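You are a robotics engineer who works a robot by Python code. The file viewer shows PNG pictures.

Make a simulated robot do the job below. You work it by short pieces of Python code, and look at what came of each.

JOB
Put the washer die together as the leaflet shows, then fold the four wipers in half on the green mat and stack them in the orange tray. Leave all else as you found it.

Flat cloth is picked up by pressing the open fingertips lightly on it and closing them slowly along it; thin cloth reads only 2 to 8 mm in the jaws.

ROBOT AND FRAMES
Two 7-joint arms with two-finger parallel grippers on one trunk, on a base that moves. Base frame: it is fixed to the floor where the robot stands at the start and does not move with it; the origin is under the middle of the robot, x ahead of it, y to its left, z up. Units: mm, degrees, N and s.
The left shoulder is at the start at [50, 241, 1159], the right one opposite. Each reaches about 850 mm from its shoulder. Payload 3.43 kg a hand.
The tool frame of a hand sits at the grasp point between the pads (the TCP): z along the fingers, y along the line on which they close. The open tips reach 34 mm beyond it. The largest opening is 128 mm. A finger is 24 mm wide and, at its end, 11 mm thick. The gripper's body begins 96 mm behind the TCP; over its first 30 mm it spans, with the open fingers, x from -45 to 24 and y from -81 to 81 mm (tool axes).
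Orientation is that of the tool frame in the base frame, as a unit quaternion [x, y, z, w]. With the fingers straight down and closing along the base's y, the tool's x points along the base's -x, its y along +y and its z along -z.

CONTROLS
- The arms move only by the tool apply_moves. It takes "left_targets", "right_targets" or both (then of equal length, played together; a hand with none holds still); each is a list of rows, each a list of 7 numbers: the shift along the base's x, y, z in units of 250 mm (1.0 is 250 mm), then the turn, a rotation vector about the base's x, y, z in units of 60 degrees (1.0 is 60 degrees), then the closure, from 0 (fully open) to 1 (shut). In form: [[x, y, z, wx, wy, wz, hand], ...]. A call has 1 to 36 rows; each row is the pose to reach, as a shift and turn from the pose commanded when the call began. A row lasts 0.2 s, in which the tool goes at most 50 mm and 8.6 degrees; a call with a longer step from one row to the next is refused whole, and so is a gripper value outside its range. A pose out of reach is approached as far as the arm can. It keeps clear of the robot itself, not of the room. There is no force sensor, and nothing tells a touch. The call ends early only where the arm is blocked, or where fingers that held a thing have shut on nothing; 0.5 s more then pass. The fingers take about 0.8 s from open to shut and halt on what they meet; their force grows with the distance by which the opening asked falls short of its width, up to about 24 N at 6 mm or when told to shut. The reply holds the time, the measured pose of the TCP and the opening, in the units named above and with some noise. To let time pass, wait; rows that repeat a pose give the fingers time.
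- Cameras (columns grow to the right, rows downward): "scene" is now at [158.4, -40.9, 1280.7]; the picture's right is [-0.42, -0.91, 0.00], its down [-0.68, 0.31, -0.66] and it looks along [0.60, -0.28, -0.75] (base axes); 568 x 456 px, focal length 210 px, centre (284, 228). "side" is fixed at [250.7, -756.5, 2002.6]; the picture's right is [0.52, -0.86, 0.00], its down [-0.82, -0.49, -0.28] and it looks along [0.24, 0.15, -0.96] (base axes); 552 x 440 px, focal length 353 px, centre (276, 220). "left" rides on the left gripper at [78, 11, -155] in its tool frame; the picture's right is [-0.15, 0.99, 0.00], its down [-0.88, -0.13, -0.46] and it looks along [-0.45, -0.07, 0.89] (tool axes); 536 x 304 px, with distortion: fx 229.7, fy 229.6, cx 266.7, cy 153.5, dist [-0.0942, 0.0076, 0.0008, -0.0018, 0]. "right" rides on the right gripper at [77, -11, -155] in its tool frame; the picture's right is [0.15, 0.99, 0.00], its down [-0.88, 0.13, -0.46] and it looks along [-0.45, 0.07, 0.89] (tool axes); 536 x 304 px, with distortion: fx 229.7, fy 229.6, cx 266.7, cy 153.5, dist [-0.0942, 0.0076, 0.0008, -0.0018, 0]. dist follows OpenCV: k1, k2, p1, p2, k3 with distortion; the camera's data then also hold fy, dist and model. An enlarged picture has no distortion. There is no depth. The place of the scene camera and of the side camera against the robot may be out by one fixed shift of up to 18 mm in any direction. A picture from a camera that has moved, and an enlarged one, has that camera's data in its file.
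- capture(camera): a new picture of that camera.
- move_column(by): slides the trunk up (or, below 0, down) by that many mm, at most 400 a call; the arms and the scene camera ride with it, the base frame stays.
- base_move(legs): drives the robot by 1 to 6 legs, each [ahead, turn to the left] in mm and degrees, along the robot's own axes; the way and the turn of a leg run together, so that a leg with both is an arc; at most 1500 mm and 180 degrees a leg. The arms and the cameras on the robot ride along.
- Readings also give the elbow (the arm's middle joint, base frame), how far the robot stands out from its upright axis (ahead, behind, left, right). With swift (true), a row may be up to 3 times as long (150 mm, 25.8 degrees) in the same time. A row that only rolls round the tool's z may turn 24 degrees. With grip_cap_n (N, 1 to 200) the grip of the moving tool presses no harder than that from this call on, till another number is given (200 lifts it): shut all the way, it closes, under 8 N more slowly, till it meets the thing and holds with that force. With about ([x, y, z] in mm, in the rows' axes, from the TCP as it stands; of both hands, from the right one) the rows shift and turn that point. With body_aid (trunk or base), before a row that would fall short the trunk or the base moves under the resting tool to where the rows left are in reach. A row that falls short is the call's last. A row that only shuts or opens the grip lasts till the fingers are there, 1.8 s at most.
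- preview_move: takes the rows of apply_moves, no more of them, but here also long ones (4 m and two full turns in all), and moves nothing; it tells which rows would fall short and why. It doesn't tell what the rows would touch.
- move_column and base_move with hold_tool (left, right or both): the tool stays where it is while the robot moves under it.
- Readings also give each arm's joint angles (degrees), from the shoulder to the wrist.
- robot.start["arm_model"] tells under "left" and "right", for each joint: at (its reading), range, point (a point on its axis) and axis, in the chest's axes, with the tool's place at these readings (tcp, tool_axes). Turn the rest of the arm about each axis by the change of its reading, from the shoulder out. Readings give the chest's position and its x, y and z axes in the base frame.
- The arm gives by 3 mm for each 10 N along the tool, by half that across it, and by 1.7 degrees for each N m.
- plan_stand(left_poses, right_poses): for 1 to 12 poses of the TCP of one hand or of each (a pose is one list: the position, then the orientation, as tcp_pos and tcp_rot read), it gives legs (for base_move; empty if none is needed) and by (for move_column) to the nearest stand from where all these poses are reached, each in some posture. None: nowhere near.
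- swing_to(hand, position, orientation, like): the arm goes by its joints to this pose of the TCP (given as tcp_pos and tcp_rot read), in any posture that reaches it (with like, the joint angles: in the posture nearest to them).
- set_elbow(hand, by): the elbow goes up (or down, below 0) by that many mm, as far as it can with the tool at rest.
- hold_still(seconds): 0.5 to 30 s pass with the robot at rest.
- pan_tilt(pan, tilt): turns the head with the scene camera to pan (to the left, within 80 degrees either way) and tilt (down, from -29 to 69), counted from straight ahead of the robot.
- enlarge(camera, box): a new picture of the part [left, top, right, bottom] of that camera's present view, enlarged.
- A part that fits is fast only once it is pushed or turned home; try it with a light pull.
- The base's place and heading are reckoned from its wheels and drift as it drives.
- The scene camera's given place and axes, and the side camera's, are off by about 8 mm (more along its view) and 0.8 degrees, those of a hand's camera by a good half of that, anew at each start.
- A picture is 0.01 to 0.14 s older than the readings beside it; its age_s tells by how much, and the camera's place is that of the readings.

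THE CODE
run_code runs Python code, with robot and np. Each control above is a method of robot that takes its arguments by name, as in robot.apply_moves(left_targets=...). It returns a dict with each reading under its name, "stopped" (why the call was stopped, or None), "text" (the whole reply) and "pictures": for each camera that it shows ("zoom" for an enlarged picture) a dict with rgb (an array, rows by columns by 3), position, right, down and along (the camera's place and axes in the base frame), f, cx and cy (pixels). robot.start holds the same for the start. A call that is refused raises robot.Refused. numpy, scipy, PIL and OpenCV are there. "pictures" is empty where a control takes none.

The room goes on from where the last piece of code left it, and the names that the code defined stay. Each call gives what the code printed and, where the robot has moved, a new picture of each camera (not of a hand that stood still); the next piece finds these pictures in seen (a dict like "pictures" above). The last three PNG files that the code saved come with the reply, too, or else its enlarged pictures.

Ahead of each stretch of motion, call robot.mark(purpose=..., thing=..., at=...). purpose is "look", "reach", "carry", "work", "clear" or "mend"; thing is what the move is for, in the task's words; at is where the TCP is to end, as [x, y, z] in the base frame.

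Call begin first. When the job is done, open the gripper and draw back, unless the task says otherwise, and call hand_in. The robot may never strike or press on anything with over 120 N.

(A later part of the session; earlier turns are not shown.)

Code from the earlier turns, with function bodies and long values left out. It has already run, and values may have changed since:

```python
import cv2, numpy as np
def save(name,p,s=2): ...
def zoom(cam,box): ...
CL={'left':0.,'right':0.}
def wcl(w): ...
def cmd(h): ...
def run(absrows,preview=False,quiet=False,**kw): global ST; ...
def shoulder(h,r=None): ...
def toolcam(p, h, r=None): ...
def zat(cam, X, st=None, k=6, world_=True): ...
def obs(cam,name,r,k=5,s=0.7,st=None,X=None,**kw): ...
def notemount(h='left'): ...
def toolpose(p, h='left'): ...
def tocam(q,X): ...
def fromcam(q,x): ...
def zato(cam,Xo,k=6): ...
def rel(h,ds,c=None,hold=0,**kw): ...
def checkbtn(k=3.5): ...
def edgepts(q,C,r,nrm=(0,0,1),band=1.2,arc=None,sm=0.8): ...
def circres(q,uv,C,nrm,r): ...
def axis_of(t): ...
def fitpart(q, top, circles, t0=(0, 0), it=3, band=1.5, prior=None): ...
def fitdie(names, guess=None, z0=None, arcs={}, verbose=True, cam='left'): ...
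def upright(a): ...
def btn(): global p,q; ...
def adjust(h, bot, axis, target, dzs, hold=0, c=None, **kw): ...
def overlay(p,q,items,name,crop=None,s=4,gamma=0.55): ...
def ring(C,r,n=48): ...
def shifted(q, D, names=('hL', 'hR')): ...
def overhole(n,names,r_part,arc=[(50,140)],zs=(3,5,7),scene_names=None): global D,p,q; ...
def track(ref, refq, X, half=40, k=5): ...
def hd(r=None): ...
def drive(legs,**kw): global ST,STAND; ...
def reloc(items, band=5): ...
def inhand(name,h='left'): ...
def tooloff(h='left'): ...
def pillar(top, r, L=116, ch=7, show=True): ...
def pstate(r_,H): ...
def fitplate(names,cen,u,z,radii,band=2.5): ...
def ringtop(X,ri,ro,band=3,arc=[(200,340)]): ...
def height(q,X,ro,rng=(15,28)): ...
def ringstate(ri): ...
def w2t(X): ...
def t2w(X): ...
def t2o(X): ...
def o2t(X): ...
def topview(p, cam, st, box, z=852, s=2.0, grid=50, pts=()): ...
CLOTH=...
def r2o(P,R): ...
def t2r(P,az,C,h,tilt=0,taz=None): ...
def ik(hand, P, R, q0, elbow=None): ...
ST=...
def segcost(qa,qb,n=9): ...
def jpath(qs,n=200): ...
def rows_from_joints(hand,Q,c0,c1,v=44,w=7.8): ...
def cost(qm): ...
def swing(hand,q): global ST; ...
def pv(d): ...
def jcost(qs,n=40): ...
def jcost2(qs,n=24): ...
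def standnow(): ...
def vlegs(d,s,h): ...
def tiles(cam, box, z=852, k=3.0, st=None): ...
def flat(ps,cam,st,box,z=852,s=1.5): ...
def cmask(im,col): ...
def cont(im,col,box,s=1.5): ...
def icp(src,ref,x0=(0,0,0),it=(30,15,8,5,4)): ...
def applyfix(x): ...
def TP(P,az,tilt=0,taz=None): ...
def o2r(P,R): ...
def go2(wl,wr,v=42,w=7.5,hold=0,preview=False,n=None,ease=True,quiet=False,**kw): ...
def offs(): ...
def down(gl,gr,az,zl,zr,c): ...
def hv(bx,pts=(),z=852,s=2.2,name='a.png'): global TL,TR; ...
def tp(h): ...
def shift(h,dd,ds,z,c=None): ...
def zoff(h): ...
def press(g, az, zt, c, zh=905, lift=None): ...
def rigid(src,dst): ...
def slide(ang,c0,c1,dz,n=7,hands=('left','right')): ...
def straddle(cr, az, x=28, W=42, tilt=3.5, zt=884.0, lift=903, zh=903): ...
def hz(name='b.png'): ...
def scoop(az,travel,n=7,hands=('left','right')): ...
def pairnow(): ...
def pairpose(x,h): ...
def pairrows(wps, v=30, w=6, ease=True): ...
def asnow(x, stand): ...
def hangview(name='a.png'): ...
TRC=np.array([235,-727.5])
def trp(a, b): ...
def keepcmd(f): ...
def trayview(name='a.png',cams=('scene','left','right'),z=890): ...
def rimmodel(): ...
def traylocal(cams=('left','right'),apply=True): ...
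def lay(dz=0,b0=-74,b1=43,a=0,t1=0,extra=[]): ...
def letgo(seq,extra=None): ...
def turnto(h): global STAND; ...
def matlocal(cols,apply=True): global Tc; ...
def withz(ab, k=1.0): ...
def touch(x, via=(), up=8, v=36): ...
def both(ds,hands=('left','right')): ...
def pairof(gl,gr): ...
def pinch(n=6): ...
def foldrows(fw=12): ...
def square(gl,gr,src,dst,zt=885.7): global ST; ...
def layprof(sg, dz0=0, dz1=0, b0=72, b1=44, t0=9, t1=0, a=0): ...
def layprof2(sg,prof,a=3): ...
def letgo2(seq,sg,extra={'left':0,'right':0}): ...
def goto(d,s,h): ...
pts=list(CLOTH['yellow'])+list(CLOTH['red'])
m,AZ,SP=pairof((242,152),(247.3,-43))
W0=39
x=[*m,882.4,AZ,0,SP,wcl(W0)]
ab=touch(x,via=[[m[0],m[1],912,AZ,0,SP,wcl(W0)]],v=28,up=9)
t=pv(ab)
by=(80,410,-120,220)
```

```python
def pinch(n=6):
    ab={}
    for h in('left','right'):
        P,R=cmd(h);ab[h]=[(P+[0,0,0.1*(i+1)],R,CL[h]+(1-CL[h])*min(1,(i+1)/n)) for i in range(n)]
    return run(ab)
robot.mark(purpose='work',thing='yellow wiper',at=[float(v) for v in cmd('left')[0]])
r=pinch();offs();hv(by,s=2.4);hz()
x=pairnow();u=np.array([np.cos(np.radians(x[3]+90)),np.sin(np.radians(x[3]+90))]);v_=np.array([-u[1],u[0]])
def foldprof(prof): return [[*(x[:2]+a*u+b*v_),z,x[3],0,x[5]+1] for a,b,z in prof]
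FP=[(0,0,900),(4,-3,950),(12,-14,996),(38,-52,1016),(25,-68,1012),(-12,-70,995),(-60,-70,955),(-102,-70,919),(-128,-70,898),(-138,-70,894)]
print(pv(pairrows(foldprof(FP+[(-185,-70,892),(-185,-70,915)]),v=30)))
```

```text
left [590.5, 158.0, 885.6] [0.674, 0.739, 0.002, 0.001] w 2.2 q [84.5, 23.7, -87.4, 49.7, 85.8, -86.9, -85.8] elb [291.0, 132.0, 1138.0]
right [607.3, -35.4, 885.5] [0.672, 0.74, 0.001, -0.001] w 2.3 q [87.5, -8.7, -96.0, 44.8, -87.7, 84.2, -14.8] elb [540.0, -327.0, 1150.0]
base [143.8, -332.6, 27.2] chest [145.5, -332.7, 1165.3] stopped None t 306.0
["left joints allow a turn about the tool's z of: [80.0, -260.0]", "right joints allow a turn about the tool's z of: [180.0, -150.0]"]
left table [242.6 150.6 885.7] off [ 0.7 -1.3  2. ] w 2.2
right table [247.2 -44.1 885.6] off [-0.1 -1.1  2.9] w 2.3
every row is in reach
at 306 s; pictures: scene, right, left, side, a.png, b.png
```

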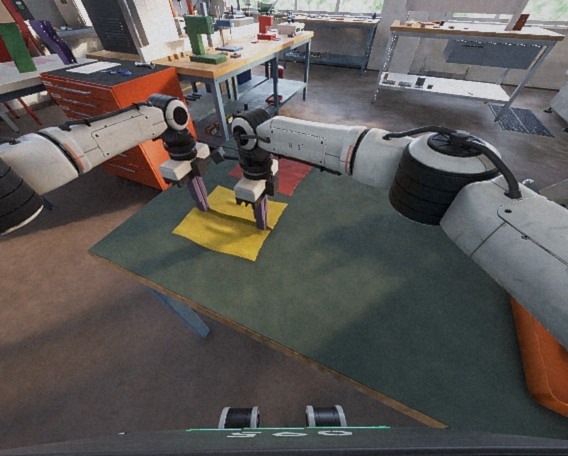

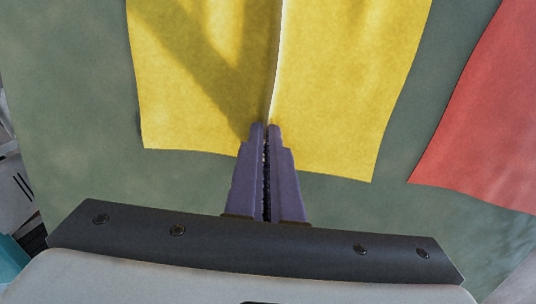

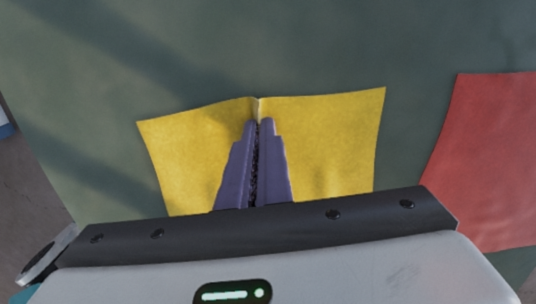

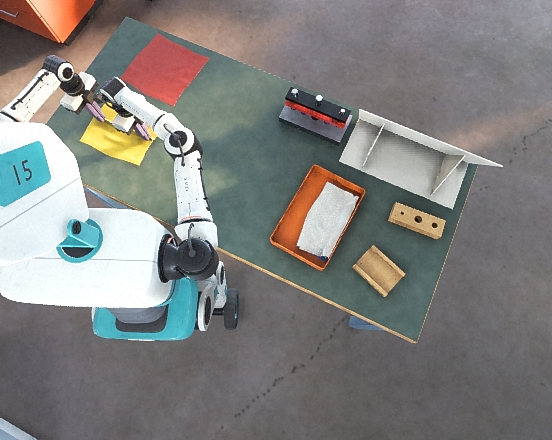

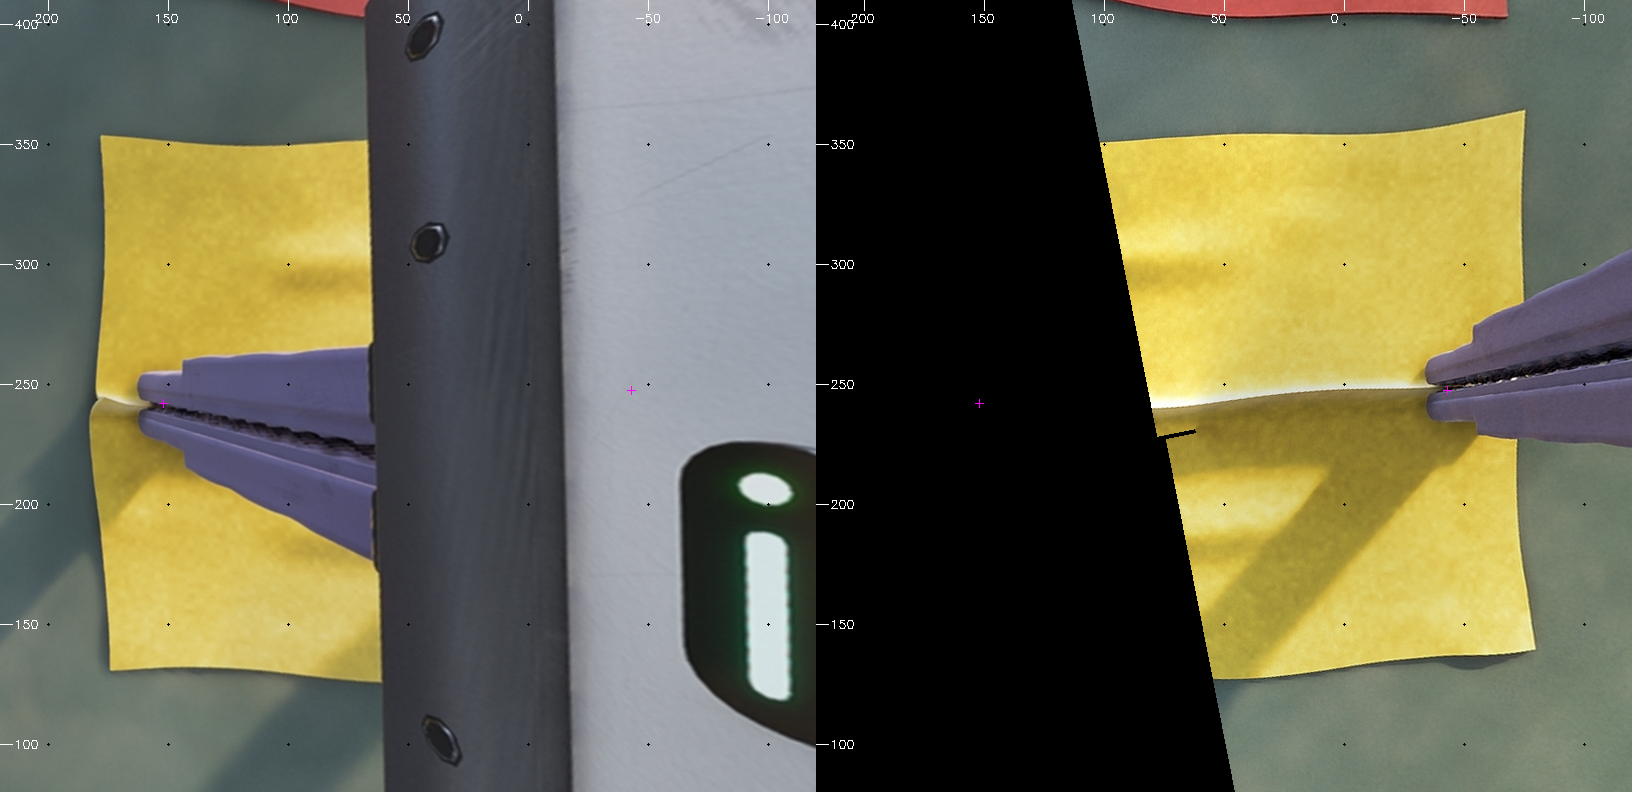

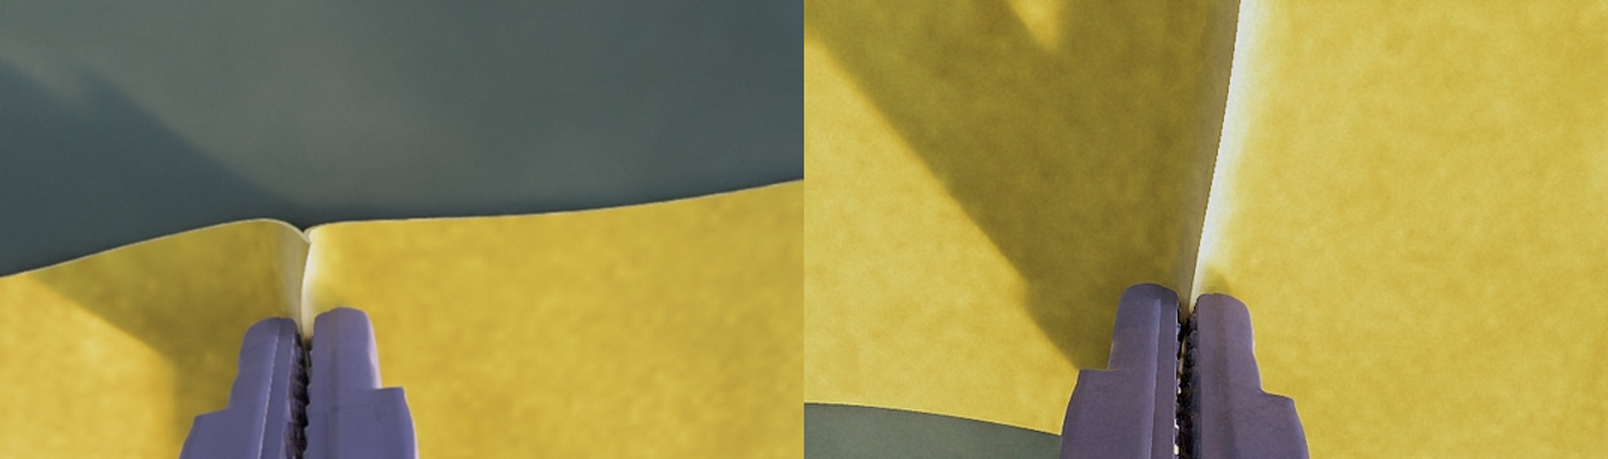

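```python
ab=pairrows(foldprof(FP[:-1]+[(-150,-70,894)]),v=23);t=pv(ab);print(len(ab['left']),t)
robot.mark(purpose='work',thing='yellow wiper',at=[float(v) for v in ab['left'][-1][0]])
by2=(30,260,-190,150)
if t.startswith('every'): r=run(ab);offs();hv(by2,s=2.4,z=855);hz()
```

```text
20 every row is in reach
left [447.0, 75.9, 893.9] [0.674, 0.739, 0.001, 0.001] w 2.3 q [84.3, 49.0, -89.1, 104.5, 85.4, -87.6, -56.2] elb [174.0, 201.0, 1144.0]
right [465.0, -118.9, 893.5] [0.673, 0.74, 0.002, -0.001] w 2.2 q [90.1, 6.0, -96.5, 95.9, -90.7, 83.4, 21.7] elb [583.0, -394.0, 1163.0]
base [143.8, -332.6, 27.2] chest [146.1, -332.2, 1165.3] stopped None t 310.5
["left joints allow a turn about the tool's z of: [110.0, -230.0]", "right joints allow a turn about the tool's z of: [150.0, -190.0]"]
left table [ 94.3  77.8 894. ] off [ 0.4 -0.7 -0. ] w 2.3
right table [ 100.  -118.6  893.7] off [ 0.8 -0.9 -0.3] w 2.2
at 310 s; pictures: scene, right, left, side, a.png, b.png
```

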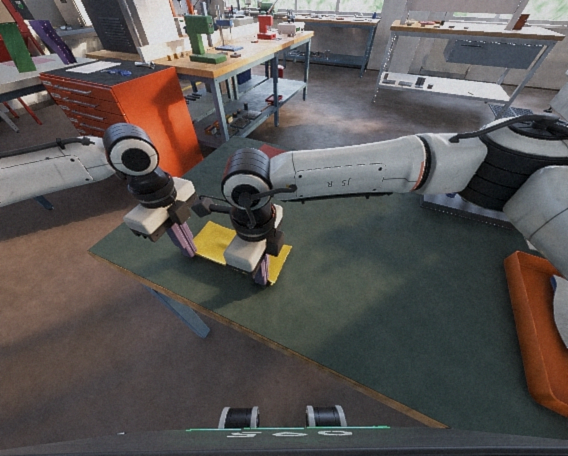

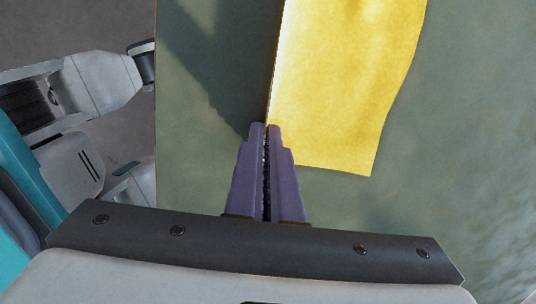

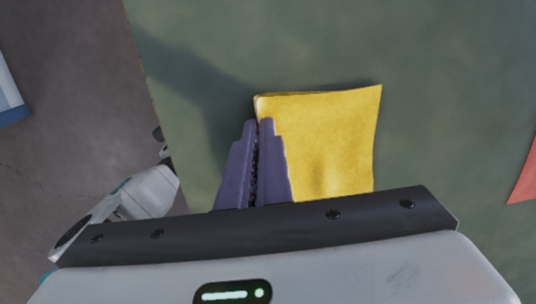

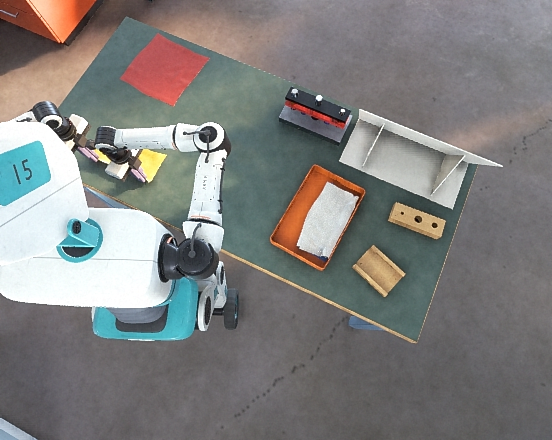

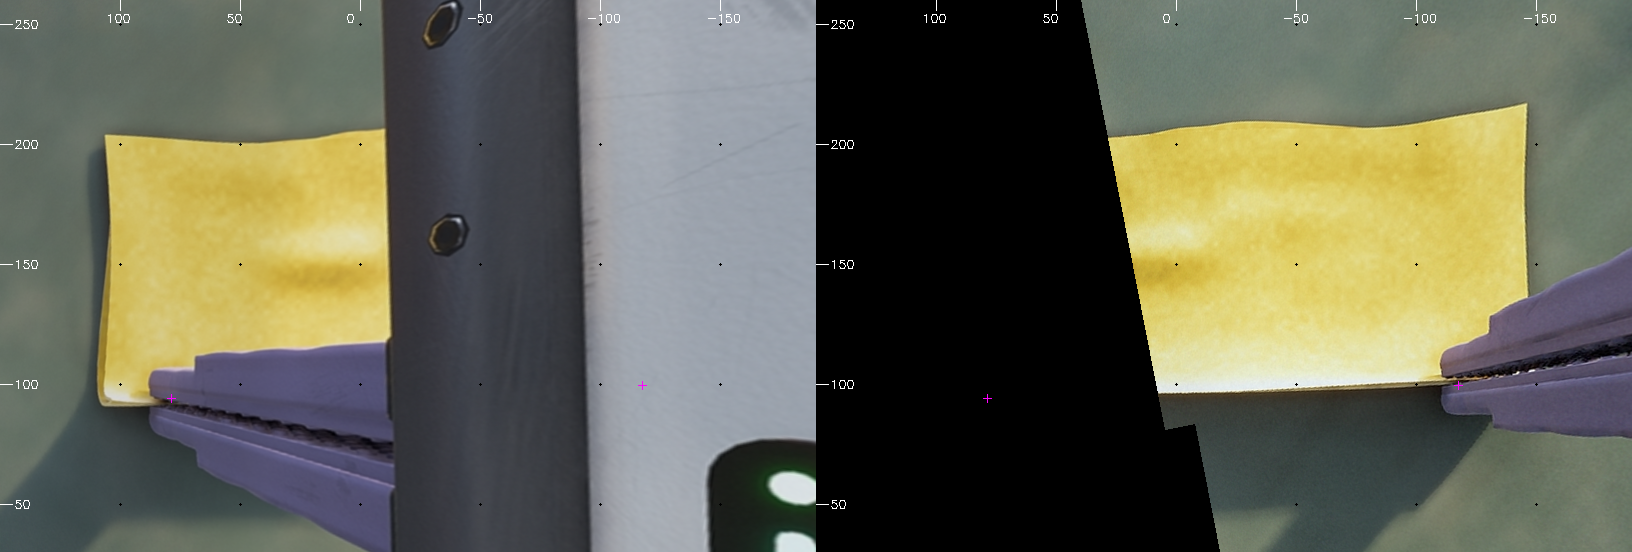

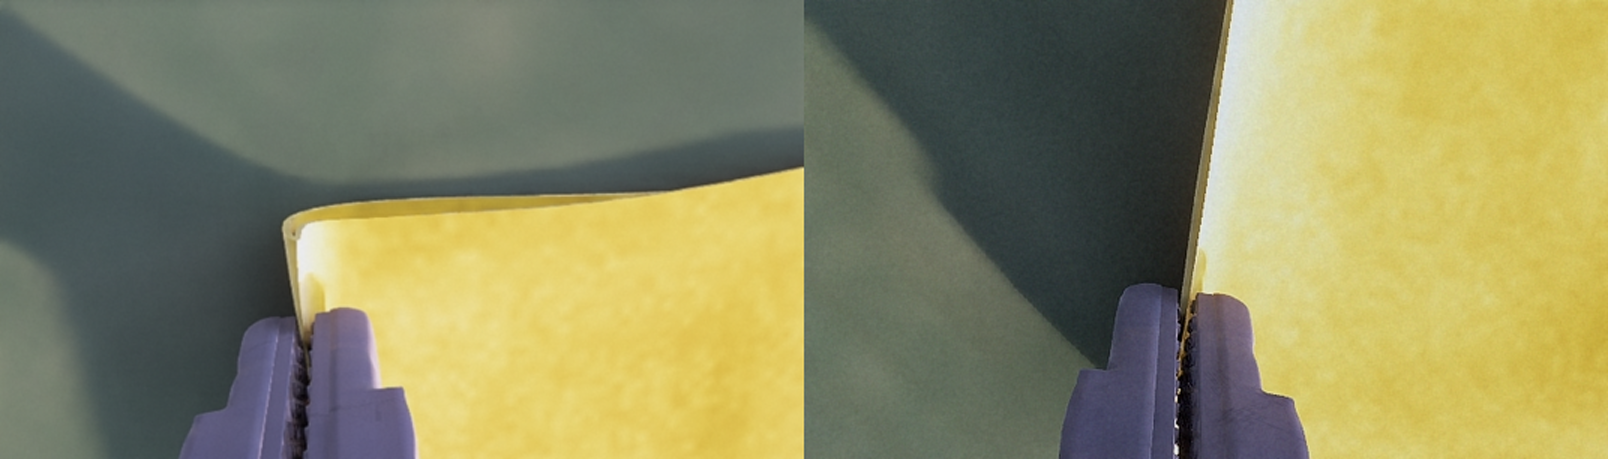

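```python
ab=letgo([(1,-2,14),(5,-2,32),(8,-1,42),(8,5,42),(6,14,42),(4,19,42)]);t=pv(ab);print(t)
if t.startswith('every'):
    robot.mark(purpose='clear',thing='yellow wiper',at=[float(v) for v in ab['left'][-1][0]])
    r=run(ab);offs();hv(by2,s=2.4,z=855)
    save('b.png',np.hstack([zoom('left',[290,60,410,128])['rgb'],zoom('right',[330,0,450,68])['rgb']]),1.5);save('c.png',zat('side',t2w([180,-100,855]),st=0,k=6),1.6)
```

```text
every row is in reach
left [443.1, 75.7, 912.8] [0.673, 0.74, 0.001, 0.001] w 42.2 q [85.8, 49.8, -87.7, 105.7, 87.1, -89.9, -55.9] elb [170.0, 202.0, 1150.0]
right [460.8, -119.7, 912.7] [0.673, 0.74, 0.001, 0.0] w 42.2 q [91.8, 6.0, -94.8, 96.9, -88.9, 85.1, 22.4] elb [582.0, -394.0, 1173.0]
base [143.8, -332.6, 27.2] chest [146.1, -332.2, 1165.3] stopped None t 312.3
["left joints allow a turn about the tool's z of: [110.0, -230.0]", "right joints allow a turn about the tool's z of: [150.0, -190.0]"]
left table [ 90.4  77.8 912.9] off [ 0.5 -0.5 -0.1] w 42.2
right table [  95.8 -119.1  912.7] off [ 0.6 -1.4 -0.2] w 42.2
at 312 s; pictures: scene, right, left, side, a.png, b.png, c.png
```

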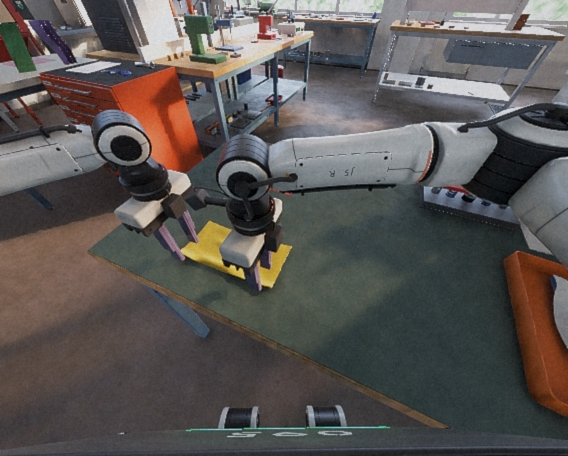

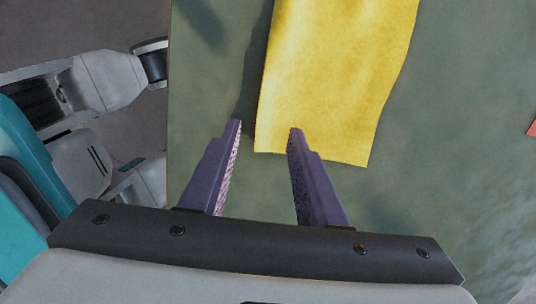

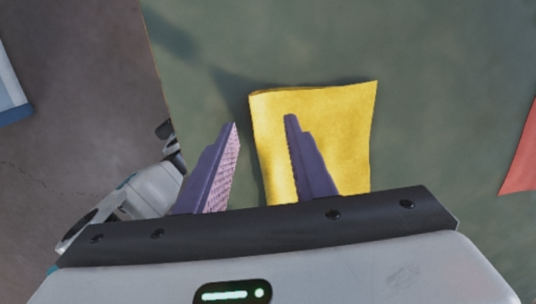

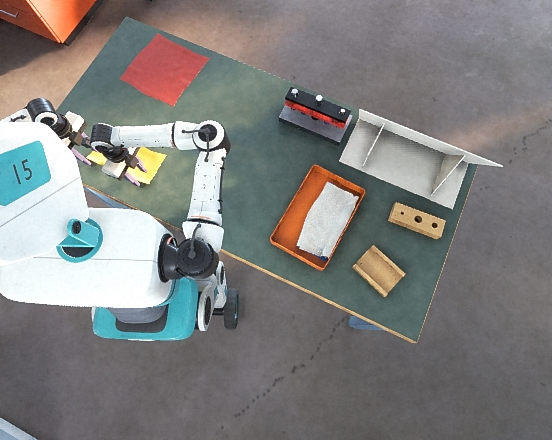

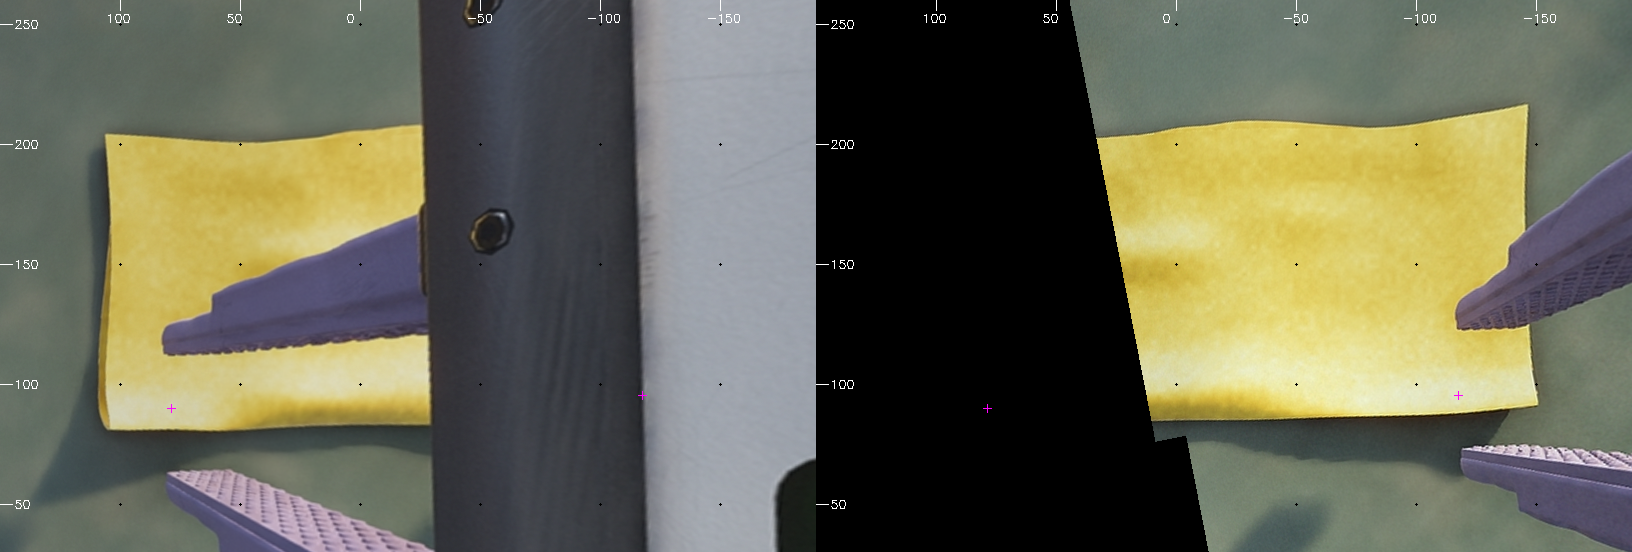

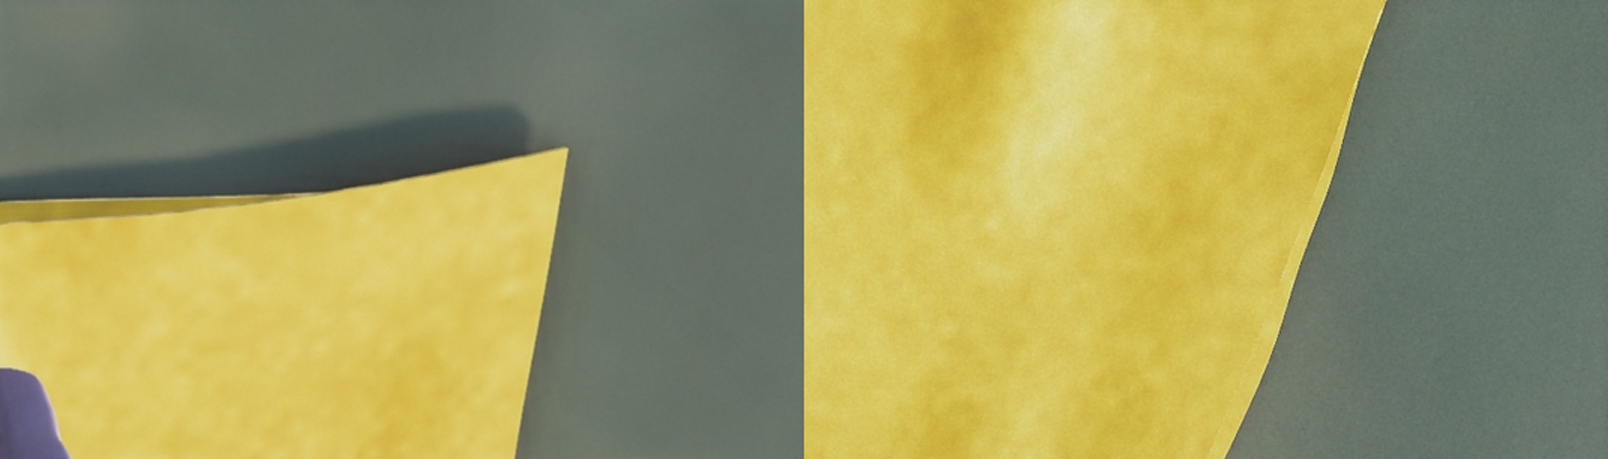

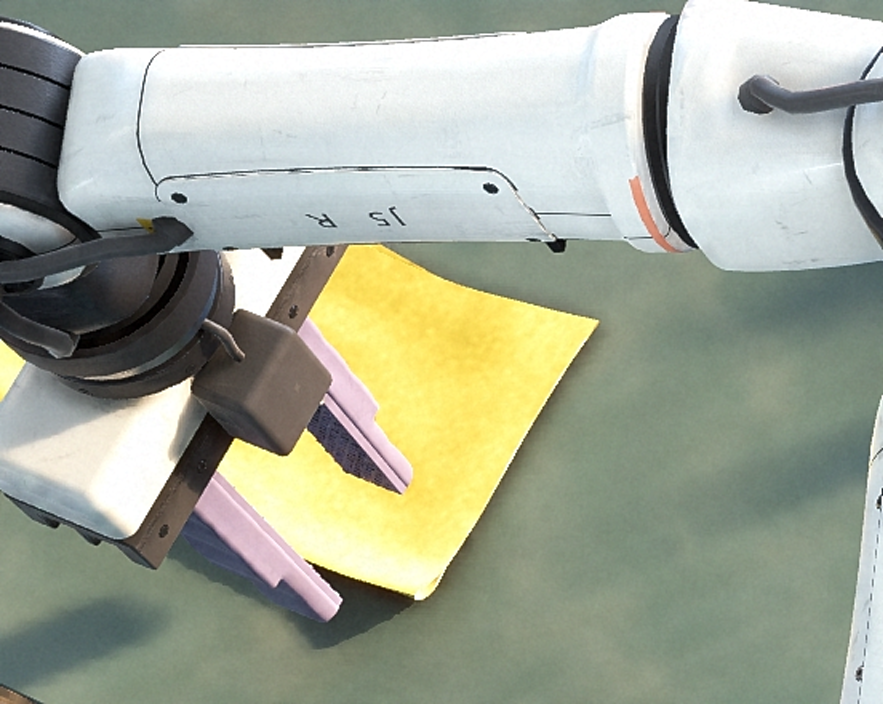

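```python
cr={'left':(81,76),'right':(88.5,-117)};_,AZ,_=pairof(cr['left'],cr['right']);print(AZ);Z0={'left':-0.3,'right':0.0}
ab=straddle(cr,AZ,lift=None,zh=902);t=pv(ab);print(t,len(ab['left']))
robot.mark(purpose='reach',thing='folded yellow wiper',at=[float(v) for v in ab['left'][-1][0]])
if t.startswith('every'):
    r=run(ab);offs();hz('c.png')
    ab=scoop(AZ,22);robot.mark(purpose='work',thing='folded yellow wiper',at=[float(v) for v in ab['left'][-1][0]])
    r=run(ab);offs();hz();hv(by2,s=2.4,z=855)
```

```text
-87.77459981794239
every row is in reach 5
left [439.1, 73.4, 886.0] [0.671, 0.741, 0.024, 0.02] w 42.2 q [83.9, 52.3, -90.6, 109.5, 82.5, -83.4, -53.8] elb [157.0, 206.0, 1143.0]
right [459.0, -118.7, 885.8] [0.669, 0.742, 0.024, 0.02] w 42.2 q [90.4, 4.3, -98.3, 97.8, -94.0, 83.2, 25.1] elb [579.0, -386.0, 1164.0]
base [143.8, -332.6, 27.2] chest [145.7, -332.6, 1165.2] stopped None t 313.6
["left joints allow a turn about the tool's z of: [110.0, -230.0]", "right joints allow a turn about the tool's z of: [150.0, -190.0]"]
left table [ 86.3  75.6 886.2] off [ 0.4 -0.5  1.9] w 42.2
right table [  94.  -118.   885.9] off [ 0.7 -1.1  1.9] w 42.2
left [459.8, 74.7, 885.8] [0.669, 0.743, 0.023, 0.02] w 9.4 q [83.8, 48.8, -90.1, 104.6, 82.8, -83.6, -54.9] elb [175.0, 200.0, 1141.0]
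right [479.0, -115.9, 886.0] [0.67, 0.742, 0.023, 0.018] w 4.6 q [90.3, 5.6, -98.1, 95.1, -93.6, 82.9, 21.1] elb [582.0, -392.0, 1164.0]
base [143.8, -332.6, 27.2] chest [145.2, -332.7, 1165.0] stopped None t 316.1
["left joints allow a turn about the tool's z of: [110.0, -230.0]", "right joints allow a turn about the tool's z of: [150.0, -190.0]"]
left table [107.   75.8 885.9] off [-0.8 -1.3  1.6] w 9.4
right table [ 114.2 -116.5  886.3] off [-1.2 -0.7  2.3] w 4.6
at 316 s; pictures: scene, right, left, side, c.png, b.png, a.png
```

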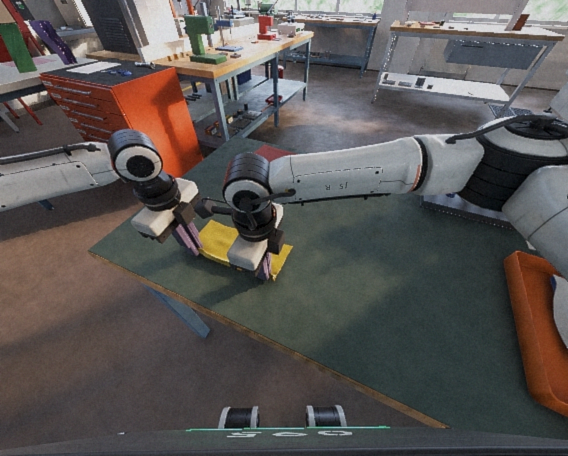

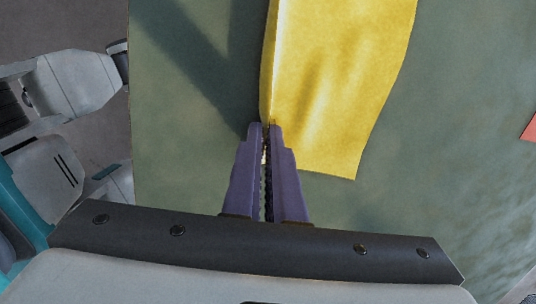

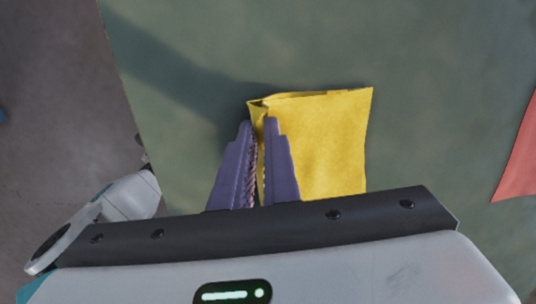

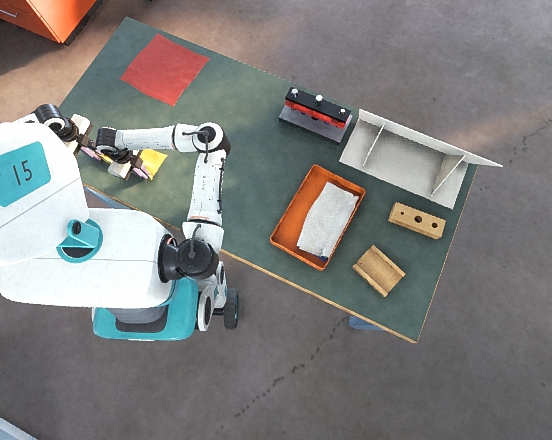

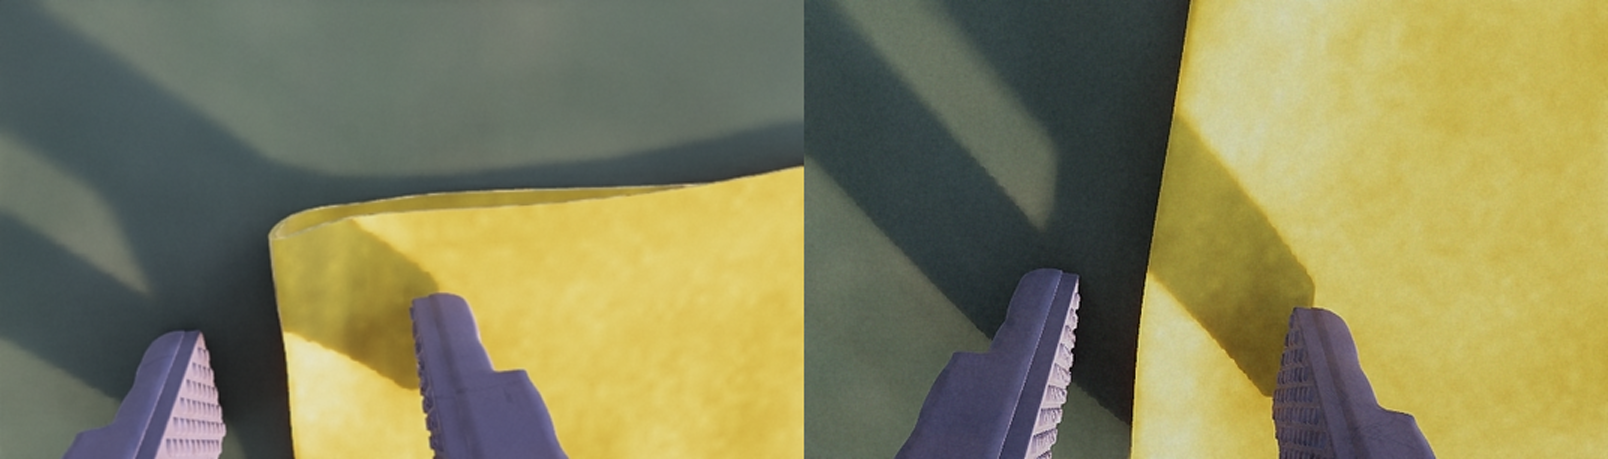

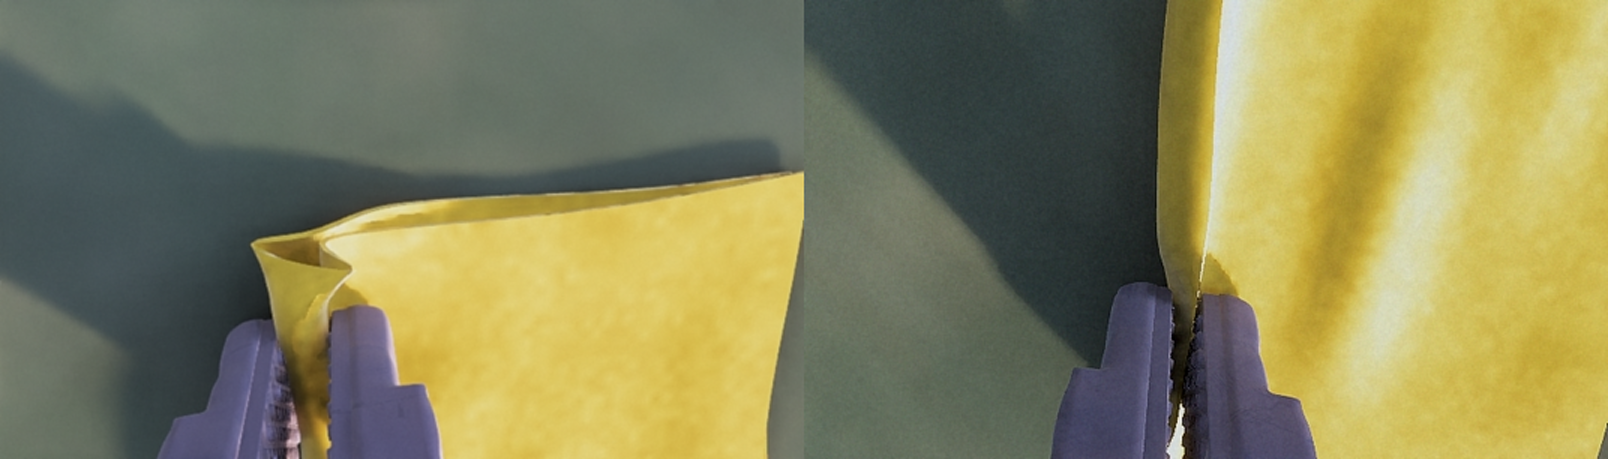

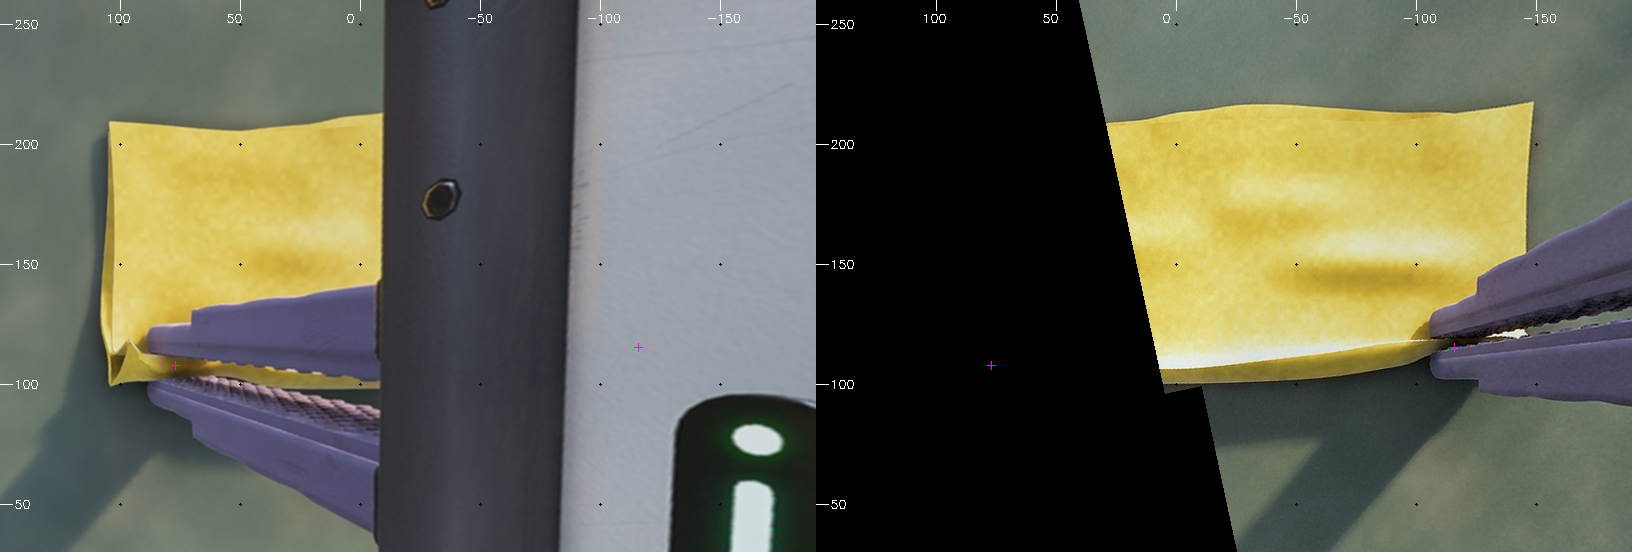

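```python
STT=(-226,-396,-55);x=pairnow()
carry=layprof2(1,[(-68,1046,9)],a=2)[0];cn=asnow(carry,STT);print(np.round(cn,1),x)
ab=pairrows([[x[0]+22,x[1]+1,935],[x[0]+80,x[1]+8,1012,x[3]-4,6],cn],v=34);t=pv(ab);print(len(ab['left']),t)
robot.mark(purpose='carry',thing='folded yellow wiper',at=[float(v) for v in t2o([*trp(95,25),920])])
if t.startswith('every'):
    r=run(ab);hangview('b.png');save('c.png',zat('scene',t2w([cn[0],cn[1],965]),k=3.5),1.5)
    if min(r['left_width'],r['right_width'])>1:
        goto(*STT);traylocal();print(standnow(),pairnow());trayview()
```

```text
[ 242.7   61.3 1046.  -105.5    9. ] [111.7 -19.5 884.1 -87.8   3.5 193.1   1. ]
10 every row is in reach
left [616.6, 162.1, 1045.9] [0.773, 0.629, 0.052, 0.061] w 8.6 q [98.2, 23.7, -82.1, 47.0, 90.1, -94.4, -104.8] elb [289.0, 131.0, 1210.0]
right [576.7, -26.6, 1045.4] [0.774, 0.628, 0.049, 0.061] w 2.4 q [105.0, -12.3, -91.5, 49.5, -84.6, 97.6, 10.3] elb [518.0, -317.0, 1243.0]
base [143.8, -332.6, 27.2] chest [146.1, -332.4, 1165.8] stopped None t 318.6
["left joints allow a turn about the tool's z of: [60.0, -270.0]", "right joints allow a turn about the tool's z of: [160.0, -180.0]"]
[[-43.292869720200834, 0.0], [0.0, -77.70725231254745], [83.12266216070094, 0.0]]
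left [746.8, -763.9, 1045.9] [0.997, 0.006, 0.0, 0.078] w 8.6 q [98.2, 23.3, -81.9, 46.1, 90.1, -94.7, -105.7] elb [643.0, -453.0, 1210.0]
base [158.0, -411.5, -50.2] chest [159.9, -414.8, 1165.8] stopped None t 324.9
(np.float64(-224.7442195561424), np.float64(-390.17965303501956), np.float64(-56.00486065970198))
left 789
right 1034
fix [3.3 0.4 0.6] median 1.0598033762333658
(np.float64(-221.44748223708555), np.float64(-389.7556336962697), np.float64(-55.416830058655414)) [ 236.7 -787.  1045.8 -184.3    8.9  192.8    1. ]
at 327 s; pictures: scene, right, left, side, b.png, c.png, a.png
```

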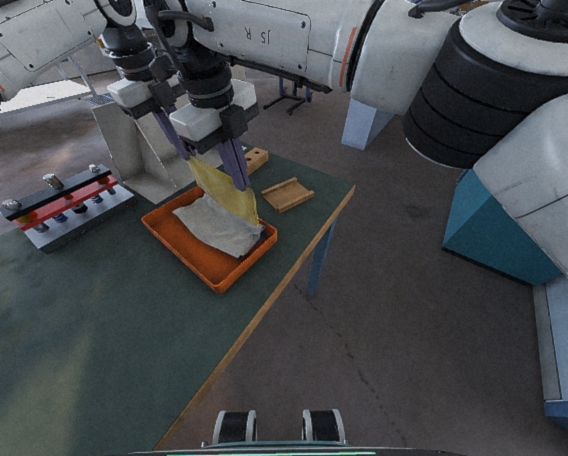

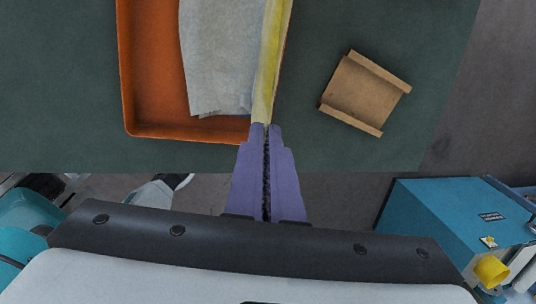

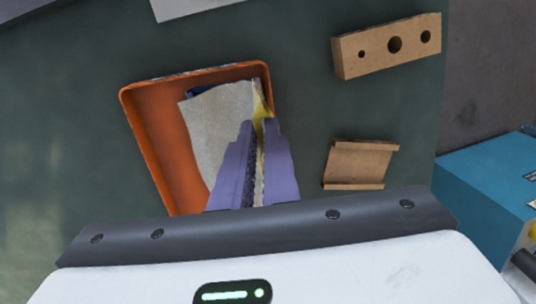

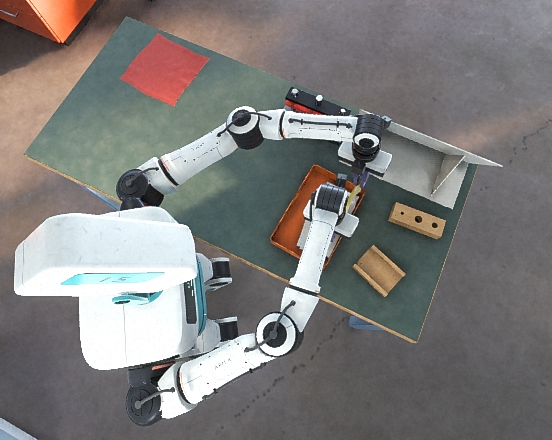

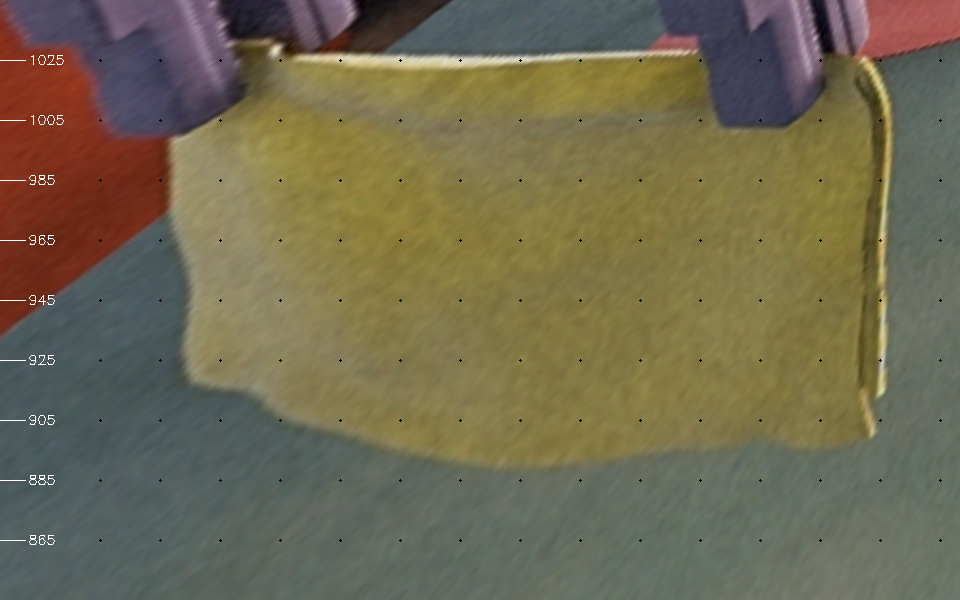

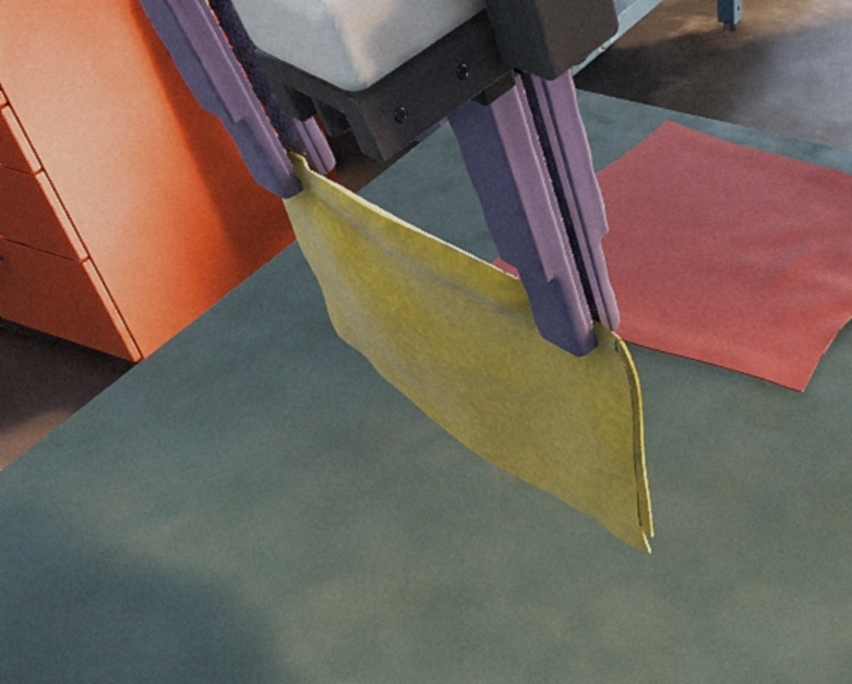

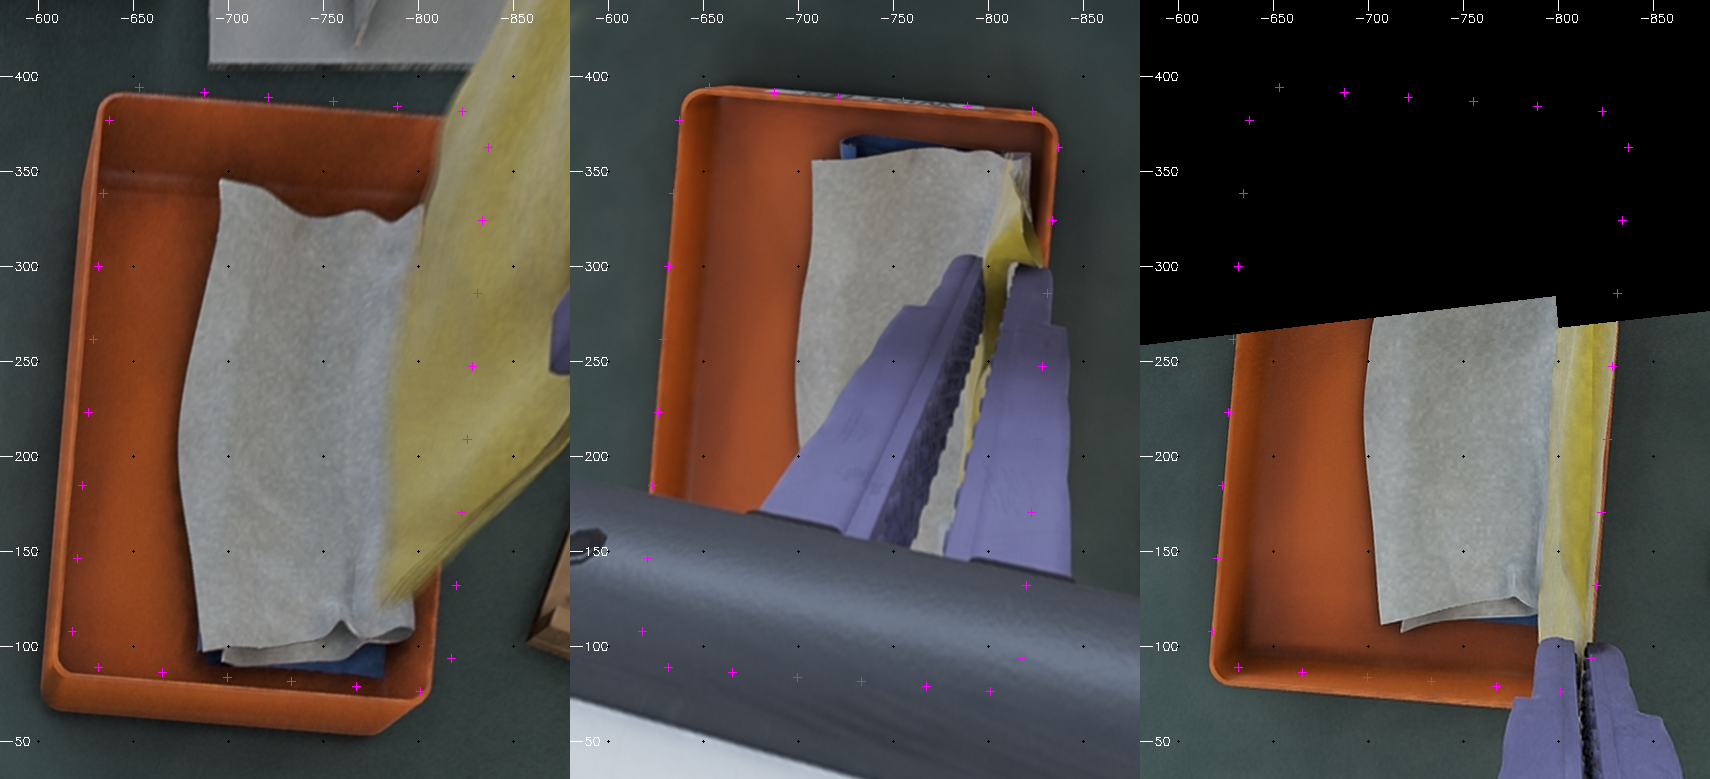

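```python
L=layprof2(1,[(-80,1038,10),(-78,1026,10),(-64,1008,8),(-30,974,5),(-3,942,2),(15,918,0),(22,911,0)],a=2)
ab=pairrows(L,v=18);t=pv(ab);print(len(ab['left']),t)
if t.startswith('every'):
    r=run(ab);offs();trayview(z=875);hz()
```

```text
12 every row is in reach
left [741.5, -682.9, 910.7] [1.0, 0.01, -0.001, 0.001] w 8.5 q [85.5, 36.7, -86.0, 67.4, 86.3, -89.7, -98.2] elb [674.0, -390.0, 1149.0]
right [548.8, -686.5, 910.4] [1.0, 0.011, -0.002, 0.0] w 2.4 q [90.6, -12.5, -95.5, 60.1, -86.6, 85.6, 21.1] elb [265.0, -782.0, 1169.0]
base [158.1, -411.7, -50.2] chest [160.2, -415.2, 1168.1] stopped None t 329.5
["left joints allow a turn about the tool's z of: [70.0, -270.0]", "right joints allow a turn about the tool's z of: [150.0, -190.0]"]
left table [ 334.6 -714.   910.6] off [-0.  -1.4 -0.4] w 8.5
right table [ 141.2 -700.8  910.4] off [-1.  -2.1 -0.6] w 2.4
at 330 s; pictures: scene, right, left, side, a.png, b.png
```

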